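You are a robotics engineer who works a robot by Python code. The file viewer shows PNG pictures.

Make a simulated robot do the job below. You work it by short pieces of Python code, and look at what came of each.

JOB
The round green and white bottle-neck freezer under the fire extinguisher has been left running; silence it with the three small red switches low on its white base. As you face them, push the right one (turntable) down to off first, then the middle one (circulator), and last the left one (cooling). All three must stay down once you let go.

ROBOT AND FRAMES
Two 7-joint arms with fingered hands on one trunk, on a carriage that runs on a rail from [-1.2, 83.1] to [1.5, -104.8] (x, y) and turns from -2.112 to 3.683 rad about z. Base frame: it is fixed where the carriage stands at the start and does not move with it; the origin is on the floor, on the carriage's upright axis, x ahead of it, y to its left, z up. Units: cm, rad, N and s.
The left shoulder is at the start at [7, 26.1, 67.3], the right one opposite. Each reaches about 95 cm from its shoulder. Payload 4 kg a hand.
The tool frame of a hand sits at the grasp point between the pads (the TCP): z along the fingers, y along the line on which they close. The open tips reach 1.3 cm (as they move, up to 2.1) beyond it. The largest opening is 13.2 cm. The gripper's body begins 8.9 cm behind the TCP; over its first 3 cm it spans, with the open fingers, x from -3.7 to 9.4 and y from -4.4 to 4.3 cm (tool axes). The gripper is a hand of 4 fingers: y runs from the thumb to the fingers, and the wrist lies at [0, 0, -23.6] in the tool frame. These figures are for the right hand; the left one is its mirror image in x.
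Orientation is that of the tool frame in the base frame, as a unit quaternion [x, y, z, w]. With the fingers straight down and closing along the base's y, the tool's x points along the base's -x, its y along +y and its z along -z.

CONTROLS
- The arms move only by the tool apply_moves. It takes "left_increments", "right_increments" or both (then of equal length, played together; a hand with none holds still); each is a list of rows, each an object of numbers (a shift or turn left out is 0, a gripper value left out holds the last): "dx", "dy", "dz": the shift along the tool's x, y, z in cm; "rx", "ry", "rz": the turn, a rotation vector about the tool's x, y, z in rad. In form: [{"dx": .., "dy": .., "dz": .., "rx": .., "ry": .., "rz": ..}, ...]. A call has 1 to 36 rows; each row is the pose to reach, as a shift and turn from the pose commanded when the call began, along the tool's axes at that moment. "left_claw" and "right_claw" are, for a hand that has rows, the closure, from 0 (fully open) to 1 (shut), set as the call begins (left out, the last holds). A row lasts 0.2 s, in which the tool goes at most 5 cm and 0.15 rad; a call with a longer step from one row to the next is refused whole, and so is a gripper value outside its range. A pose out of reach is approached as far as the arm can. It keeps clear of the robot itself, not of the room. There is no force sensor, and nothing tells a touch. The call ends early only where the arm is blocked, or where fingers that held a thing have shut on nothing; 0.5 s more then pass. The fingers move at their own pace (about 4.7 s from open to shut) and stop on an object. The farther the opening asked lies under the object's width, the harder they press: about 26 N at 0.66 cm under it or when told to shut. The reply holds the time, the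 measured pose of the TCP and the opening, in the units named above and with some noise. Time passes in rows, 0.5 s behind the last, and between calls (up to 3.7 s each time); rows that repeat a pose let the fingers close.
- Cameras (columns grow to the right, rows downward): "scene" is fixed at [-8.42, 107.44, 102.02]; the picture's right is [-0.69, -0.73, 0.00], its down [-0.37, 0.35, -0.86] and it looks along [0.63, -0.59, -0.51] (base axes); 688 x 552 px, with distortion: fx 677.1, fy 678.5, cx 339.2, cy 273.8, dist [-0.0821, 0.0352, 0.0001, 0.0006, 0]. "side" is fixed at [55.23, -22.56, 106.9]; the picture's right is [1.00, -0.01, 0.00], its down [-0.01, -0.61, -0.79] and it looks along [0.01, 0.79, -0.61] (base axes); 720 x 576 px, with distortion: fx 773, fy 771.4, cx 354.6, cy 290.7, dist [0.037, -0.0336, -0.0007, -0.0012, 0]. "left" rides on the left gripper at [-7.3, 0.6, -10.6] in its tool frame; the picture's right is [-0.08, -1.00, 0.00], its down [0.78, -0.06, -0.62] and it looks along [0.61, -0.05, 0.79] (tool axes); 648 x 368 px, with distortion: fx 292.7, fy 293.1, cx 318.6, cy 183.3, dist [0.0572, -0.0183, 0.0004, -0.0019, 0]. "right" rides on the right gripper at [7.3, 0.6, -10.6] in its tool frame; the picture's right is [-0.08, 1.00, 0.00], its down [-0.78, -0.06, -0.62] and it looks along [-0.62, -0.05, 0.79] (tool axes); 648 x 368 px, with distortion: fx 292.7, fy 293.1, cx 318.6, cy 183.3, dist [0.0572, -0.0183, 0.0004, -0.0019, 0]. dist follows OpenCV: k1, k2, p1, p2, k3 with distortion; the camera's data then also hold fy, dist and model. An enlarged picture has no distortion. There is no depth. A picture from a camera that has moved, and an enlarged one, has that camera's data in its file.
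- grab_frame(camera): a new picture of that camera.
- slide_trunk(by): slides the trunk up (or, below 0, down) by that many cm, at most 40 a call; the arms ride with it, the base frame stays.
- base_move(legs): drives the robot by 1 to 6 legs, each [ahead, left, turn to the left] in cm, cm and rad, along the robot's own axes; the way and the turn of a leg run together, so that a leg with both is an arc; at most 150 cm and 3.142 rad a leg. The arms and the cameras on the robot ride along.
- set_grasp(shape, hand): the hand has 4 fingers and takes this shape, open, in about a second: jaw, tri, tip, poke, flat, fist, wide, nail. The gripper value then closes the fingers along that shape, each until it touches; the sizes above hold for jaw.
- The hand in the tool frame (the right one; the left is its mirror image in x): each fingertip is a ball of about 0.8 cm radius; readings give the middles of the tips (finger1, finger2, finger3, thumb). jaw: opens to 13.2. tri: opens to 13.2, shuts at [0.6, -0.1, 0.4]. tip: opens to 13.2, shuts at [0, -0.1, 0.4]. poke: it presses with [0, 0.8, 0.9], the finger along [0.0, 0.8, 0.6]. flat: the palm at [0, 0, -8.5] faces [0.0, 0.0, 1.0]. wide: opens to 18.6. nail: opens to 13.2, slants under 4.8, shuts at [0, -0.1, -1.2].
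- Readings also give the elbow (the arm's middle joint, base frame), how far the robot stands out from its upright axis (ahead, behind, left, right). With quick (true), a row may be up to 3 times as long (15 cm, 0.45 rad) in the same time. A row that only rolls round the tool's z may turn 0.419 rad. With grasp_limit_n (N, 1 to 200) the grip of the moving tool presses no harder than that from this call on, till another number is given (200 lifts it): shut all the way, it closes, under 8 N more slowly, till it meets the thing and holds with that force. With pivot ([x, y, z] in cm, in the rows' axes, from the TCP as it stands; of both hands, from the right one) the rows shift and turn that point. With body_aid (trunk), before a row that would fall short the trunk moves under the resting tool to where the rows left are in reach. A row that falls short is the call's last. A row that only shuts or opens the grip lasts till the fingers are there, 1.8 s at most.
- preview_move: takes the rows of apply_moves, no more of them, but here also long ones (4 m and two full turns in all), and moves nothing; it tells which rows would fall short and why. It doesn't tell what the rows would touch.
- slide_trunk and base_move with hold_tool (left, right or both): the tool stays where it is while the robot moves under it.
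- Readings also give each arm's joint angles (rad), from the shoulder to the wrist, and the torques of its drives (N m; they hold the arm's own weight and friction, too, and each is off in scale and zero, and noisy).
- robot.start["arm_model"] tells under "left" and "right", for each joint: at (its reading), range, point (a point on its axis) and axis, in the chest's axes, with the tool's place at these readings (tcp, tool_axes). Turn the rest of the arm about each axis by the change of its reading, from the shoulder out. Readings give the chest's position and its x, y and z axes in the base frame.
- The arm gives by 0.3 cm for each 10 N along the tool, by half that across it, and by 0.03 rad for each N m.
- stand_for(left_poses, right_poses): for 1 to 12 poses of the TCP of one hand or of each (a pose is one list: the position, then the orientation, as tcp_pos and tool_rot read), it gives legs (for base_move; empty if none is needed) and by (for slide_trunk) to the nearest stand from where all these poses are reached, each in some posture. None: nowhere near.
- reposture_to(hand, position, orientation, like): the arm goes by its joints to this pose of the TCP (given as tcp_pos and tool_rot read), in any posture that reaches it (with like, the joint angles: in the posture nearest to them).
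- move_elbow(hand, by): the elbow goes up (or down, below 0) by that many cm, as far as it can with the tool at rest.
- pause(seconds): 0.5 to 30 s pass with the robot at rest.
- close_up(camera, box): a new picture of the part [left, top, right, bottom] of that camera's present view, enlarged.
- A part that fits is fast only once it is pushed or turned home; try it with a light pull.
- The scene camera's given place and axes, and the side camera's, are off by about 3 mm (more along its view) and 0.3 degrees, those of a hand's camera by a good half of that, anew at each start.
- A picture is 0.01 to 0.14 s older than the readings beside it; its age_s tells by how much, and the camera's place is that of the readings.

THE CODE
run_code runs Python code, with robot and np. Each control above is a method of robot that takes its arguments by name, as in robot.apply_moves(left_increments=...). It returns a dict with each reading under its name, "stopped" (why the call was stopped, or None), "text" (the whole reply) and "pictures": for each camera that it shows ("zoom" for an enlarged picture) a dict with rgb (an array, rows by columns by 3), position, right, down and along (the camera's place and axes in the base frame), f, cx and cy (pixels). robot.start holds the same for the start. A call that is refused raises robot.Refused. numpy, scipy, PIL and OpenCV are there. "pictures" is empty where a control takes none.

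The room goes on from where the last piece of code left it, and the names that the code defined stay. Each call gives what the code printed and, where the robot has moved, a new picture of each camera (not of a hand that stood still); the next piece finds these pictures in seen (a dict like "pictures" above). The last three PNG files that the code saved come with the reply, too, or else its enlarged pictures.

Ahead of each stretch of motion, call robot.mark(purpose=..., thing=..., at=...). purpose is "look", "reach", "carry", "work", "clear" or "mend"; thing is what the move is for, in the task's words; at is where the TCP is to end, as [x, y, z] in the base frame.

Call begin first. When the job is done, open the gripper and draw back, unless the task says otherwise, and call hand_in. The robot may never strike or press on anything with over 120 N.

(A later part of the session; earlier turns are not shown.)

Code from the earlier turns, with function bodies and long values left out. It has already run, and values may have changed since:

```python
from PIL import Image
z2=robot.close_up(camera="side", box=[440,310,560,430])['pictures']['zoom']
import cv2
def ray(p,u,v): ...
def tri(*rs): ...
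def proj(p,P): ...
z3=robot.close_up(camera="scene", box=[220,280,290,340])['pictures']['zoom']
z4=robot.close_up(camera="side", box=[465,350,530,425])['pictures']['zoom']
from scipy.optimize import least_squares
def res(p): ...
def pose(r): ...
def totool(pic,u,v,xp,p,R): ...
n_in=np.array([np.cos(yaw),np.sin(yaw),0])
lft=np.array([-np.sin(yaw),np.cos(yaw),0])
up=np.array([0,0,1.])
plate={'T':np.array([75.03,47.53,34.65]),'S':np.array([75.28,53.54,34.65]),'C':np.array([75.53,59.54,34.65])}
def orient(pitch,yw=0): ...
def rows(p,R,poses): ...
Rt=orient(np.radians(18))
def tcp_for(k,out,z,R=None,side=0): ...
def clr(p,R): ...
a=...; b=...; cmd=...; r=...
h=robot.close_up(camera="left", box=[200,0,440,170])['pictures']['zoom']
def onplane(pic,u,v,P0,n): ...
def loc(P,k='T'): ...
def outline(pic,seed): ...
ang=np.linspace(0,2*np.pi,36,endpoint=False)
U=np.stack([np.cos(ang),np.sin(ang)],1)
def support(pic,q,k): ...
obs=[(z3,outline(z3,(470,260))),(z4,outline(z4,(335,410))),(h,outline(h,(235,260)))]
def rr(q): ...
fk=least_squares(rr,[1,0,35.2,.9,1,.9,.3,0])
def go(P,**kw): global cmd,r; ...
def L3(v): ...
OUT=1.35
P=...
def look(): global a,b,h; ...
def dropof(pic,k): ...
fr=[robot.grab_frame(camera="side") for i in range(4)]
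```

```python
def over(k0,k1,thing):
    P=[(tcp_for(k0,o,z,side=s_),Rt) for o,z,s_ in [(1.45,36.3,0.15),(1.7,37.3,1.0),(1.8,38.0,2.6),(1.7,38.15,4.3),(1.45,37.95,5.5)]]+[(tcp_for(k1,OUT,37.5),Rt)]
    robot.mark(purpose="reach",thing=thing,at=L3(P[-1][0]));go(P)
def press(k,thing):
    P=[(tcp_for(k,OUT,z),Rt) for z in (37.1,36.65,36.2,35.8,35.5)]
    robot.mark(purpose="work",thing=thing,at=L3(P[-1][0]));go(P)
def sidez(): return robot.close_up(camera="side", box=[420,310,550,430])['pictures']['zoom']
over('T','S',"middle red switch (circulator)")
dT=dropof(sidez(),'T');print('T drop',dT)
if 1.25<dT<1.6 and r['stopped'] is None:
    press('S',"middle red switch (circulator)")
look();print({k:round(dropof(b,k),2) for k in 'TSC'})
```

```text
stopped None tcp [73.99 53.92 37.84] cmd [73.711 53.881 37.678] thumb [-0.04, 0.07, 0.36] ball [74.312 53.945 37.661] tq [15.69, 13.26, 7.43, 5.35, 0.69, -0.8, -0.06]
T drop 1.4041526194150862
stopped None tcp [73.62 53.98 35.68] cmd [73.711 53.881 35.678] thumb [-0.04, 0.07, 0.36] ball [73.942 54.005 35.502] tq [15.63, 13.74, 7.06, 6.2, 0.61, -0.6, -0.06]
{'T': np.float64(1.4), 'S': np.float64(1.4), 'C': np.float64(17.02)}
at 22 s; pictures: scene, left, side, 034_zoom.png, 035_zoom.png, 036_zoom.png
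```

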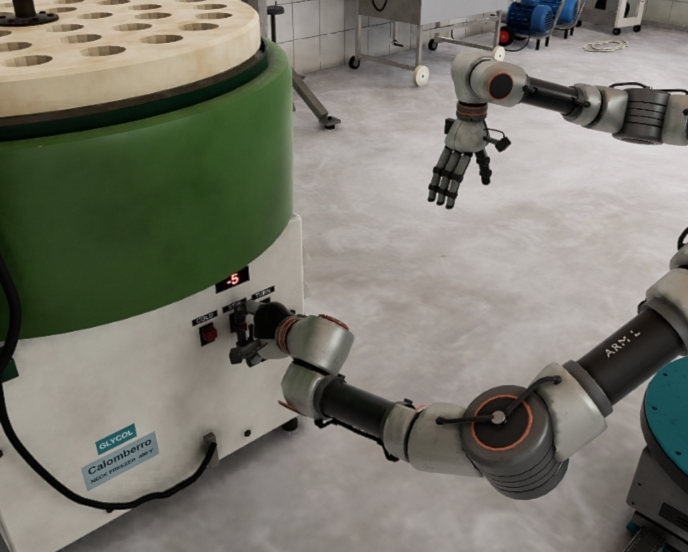

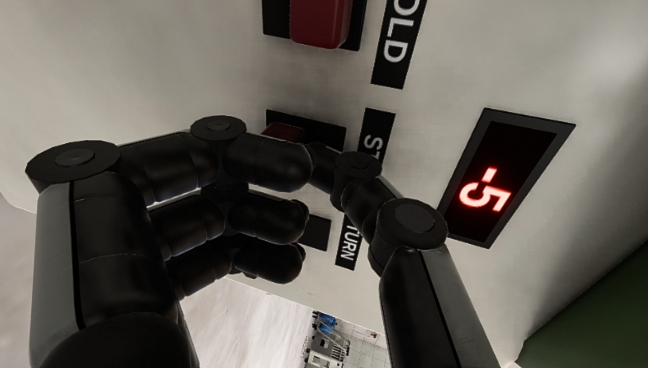

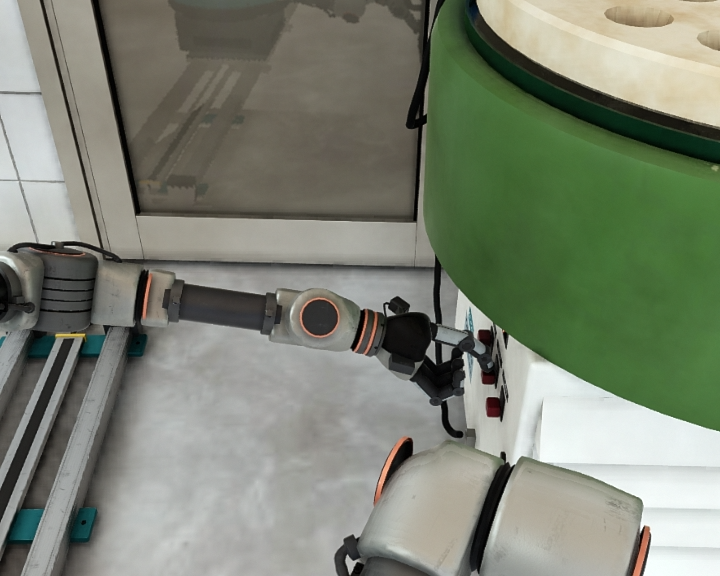

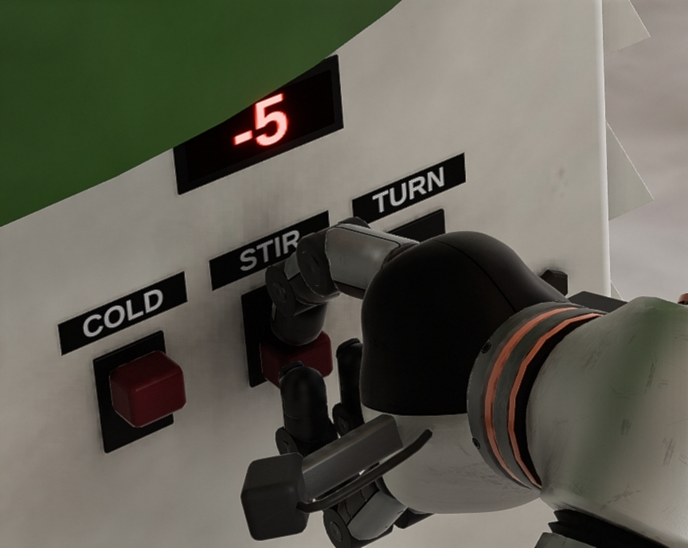

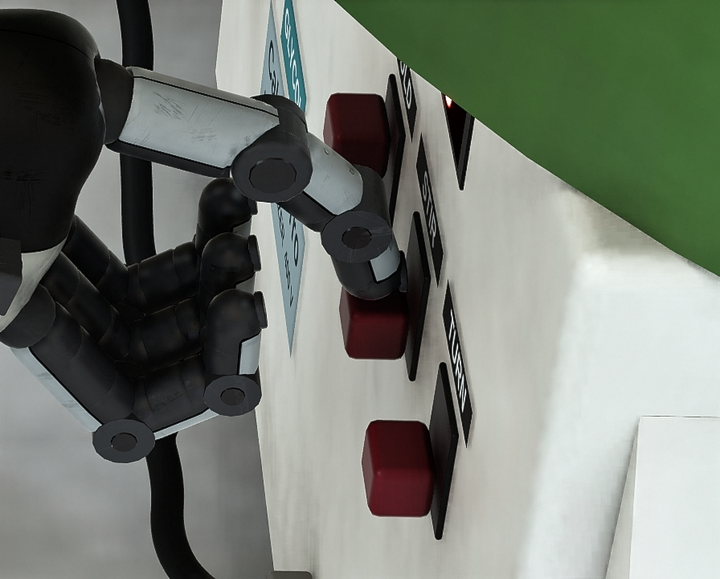

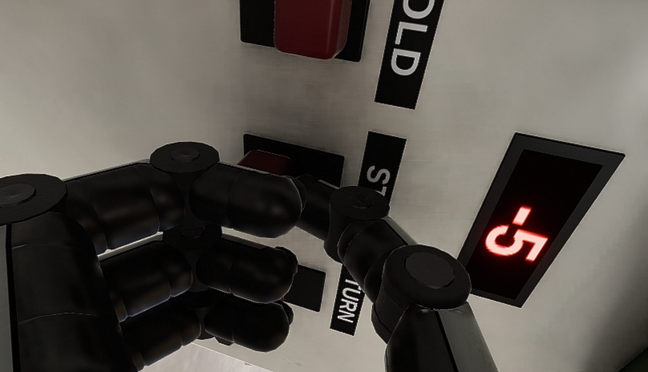

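```python
print(r['left_joint angles'],r['left_elbow'])
OUT=1.4
over('S','C',"left red switch (cooling)")
zz=sidez();dT,dS=dropof(zz,'T'),dropof(zz,'S');print(dT,dS)
if 1.25<dT<1.6 and 1.25<dS<1.6 and r['stopped'] is None:
    OUT=1.35
    press('C',"left red switch (cooling)")
look();print({k:round(dropof(b,k),2) for k in 'TSC'});print(r['left_joint angles'],r['left_elbow'])
```

```text
[0.403, 0.963, -0.517, 1.196, -1.358, 0.122, -0.742] [18.19, 56.05, 47.66]
stopped None tcp [73.78 59.96 37.69] cmd [73.911 59.883 37.678] thumb [-0.04, 0.07, 0.36] ball [74.102 59.984 37.512] tq [16.89, 14.72, 6.48, 7.02, 0.64, -0.52, -0.08]
1.4017981268184911 1.4024757860167512
stopped None tcp [73.78 60.03 35.69] cmd [73.961 59.881 35.678] thumb [-0.04, 0.07, 0.36] ball [74.102 60.055 35.512] tq [15.2, 14.16, 5.93, 6.71, 0.56, -0.38, -0.19]
{'T': np.float64(1.41), 'S': np.float64(1.4), 'C': np.float64(1.41)}
[0.374, 0.846, -0.26, 1.026, -1.173, 0.319, -1.143] [19.38, 53.37, 44.95]
at 25 s; pictures: scene, left, side, 041_zoom.png, 042_zoom.png, 043_zoom.png
```

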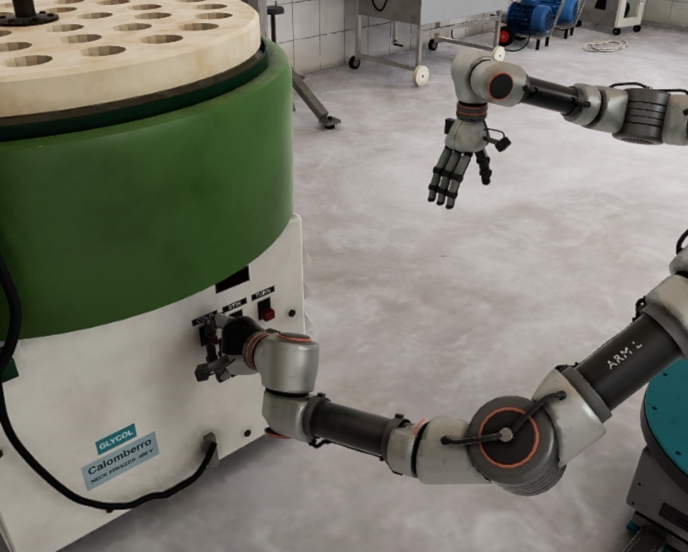

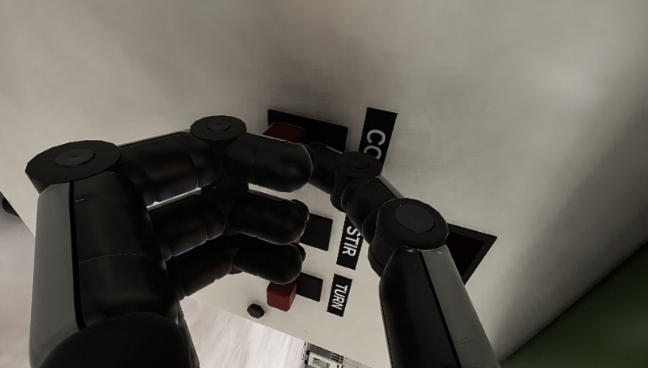

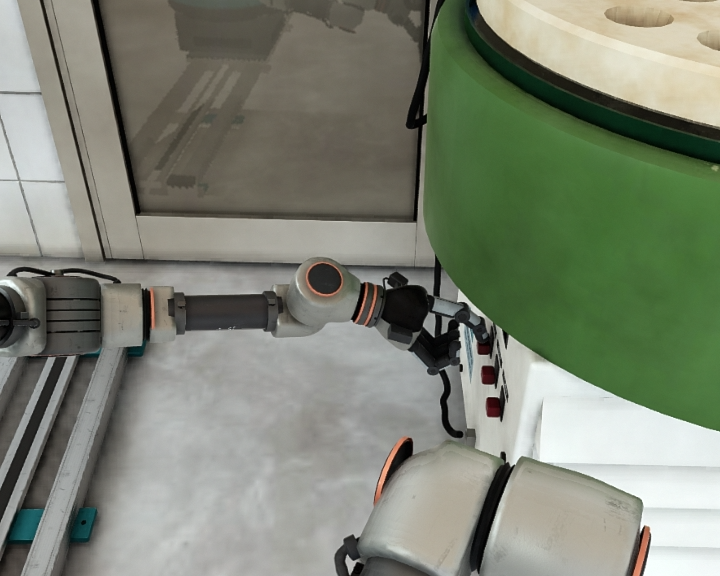

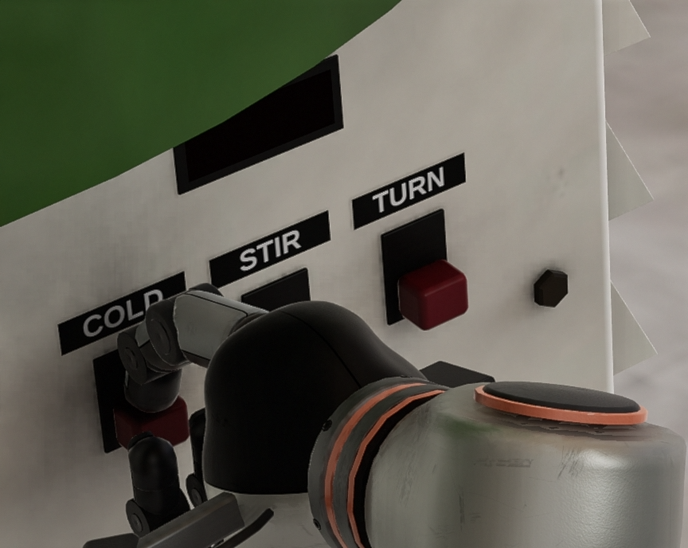

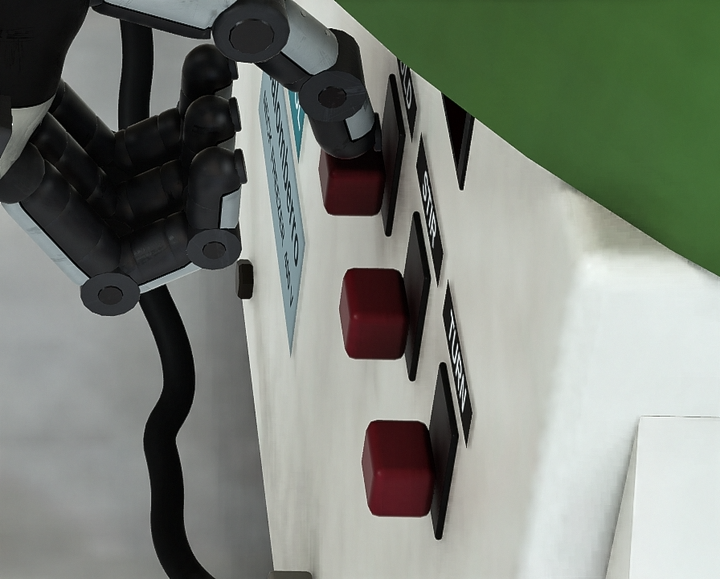

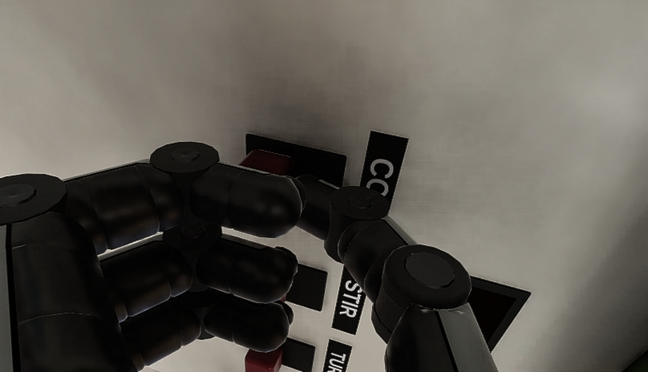

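```python
P=[(tcp_for('C',o,z),Rt) for o,z in [(1.7,36.2),(3.0,37.0),(5.5,37.6),(9,38.1),(12.5,38.5),(15.5,38.8),(18,39.0),(19,39.1)]]
robot.mark(purpose="clear",thing="left red switch (cooling)",at=L3(P[-1][0]))
go(P)
r=robot.set_grasp(shape="jaw",hand="left");print(r['left_grip_width'],r['stopped'])
a=robot.close_up(camera="scene", box=[180,260,300,360])['pictures']['zoom']
b=sidez();print({k:round(dropof(b,k),2) for k in 'TSC'})
```

```text
stopped None tcp [56.28 60.68 39.22] cmd [56.327 60.629 39.278] thumb [-0.04, 0.07, 0.36] ball [56.602 60.707 39.043] tq [6.77, 14.81, 8.69, 5.93, 0.51, -0.42, -0.15]
12.91 None
{'T': np.float64(1.4), 'S': np.float64(1.4), 'C': np.float64(1.41)}
at 28 s; pictures: scene, left, side, 047_zoom.png, 048_zoom.png
```

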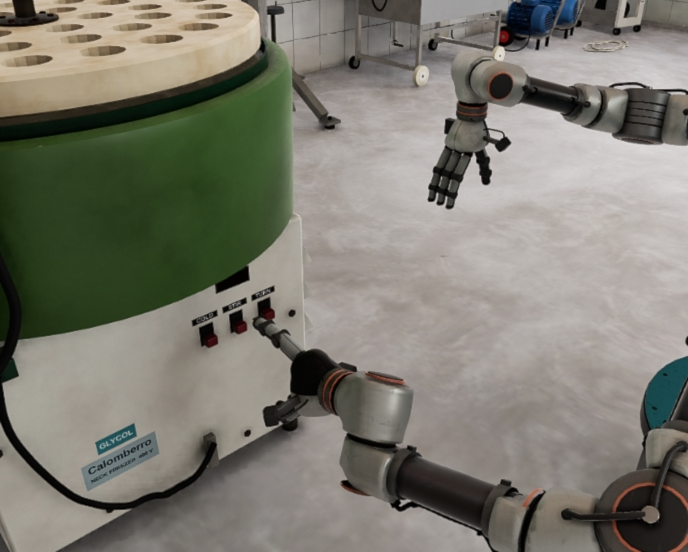

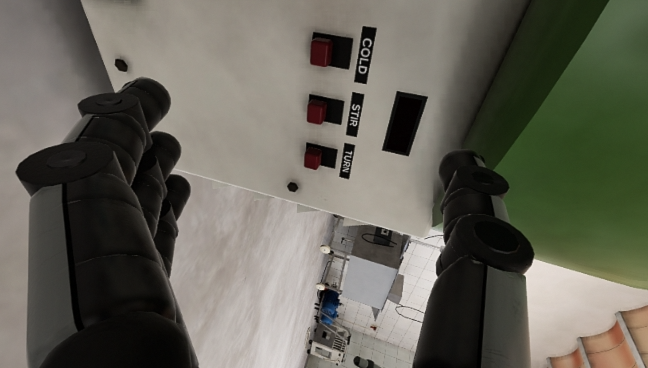

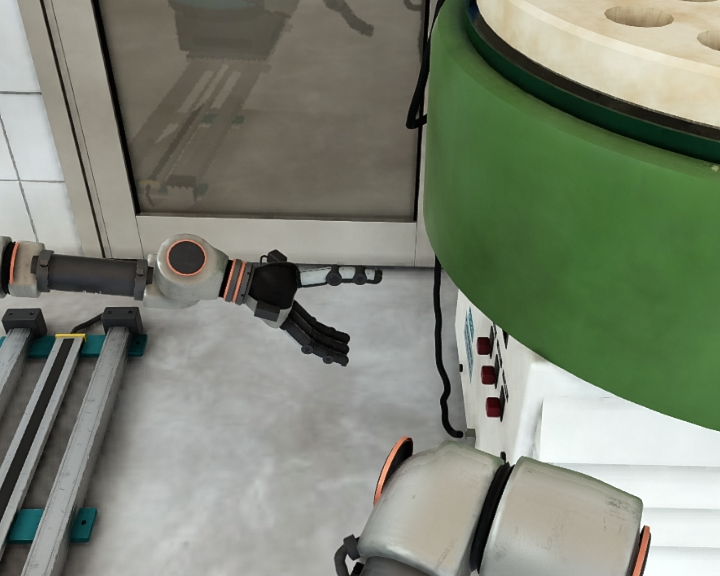

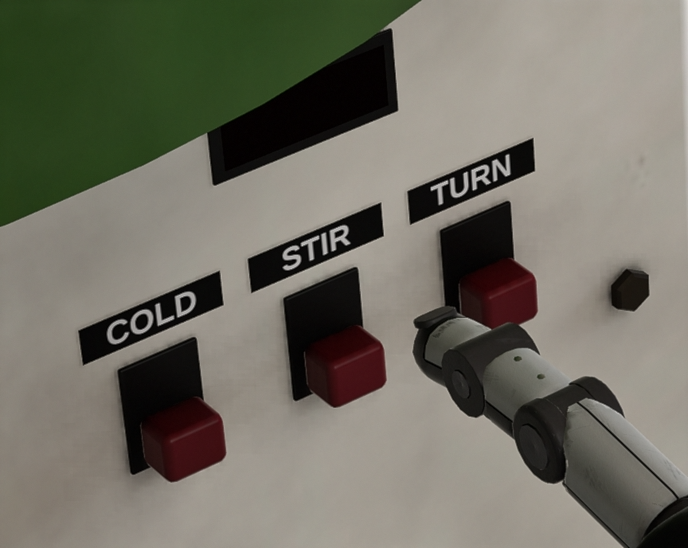

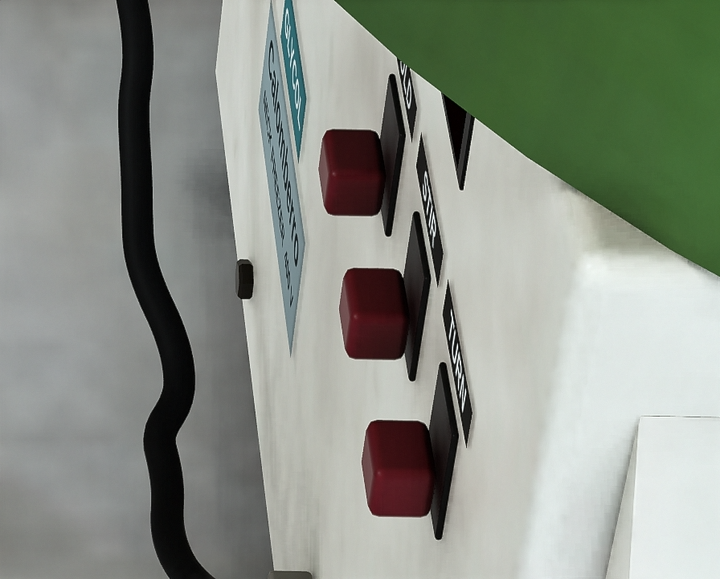

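Request:
hand_in()

```text
Handed in.
```

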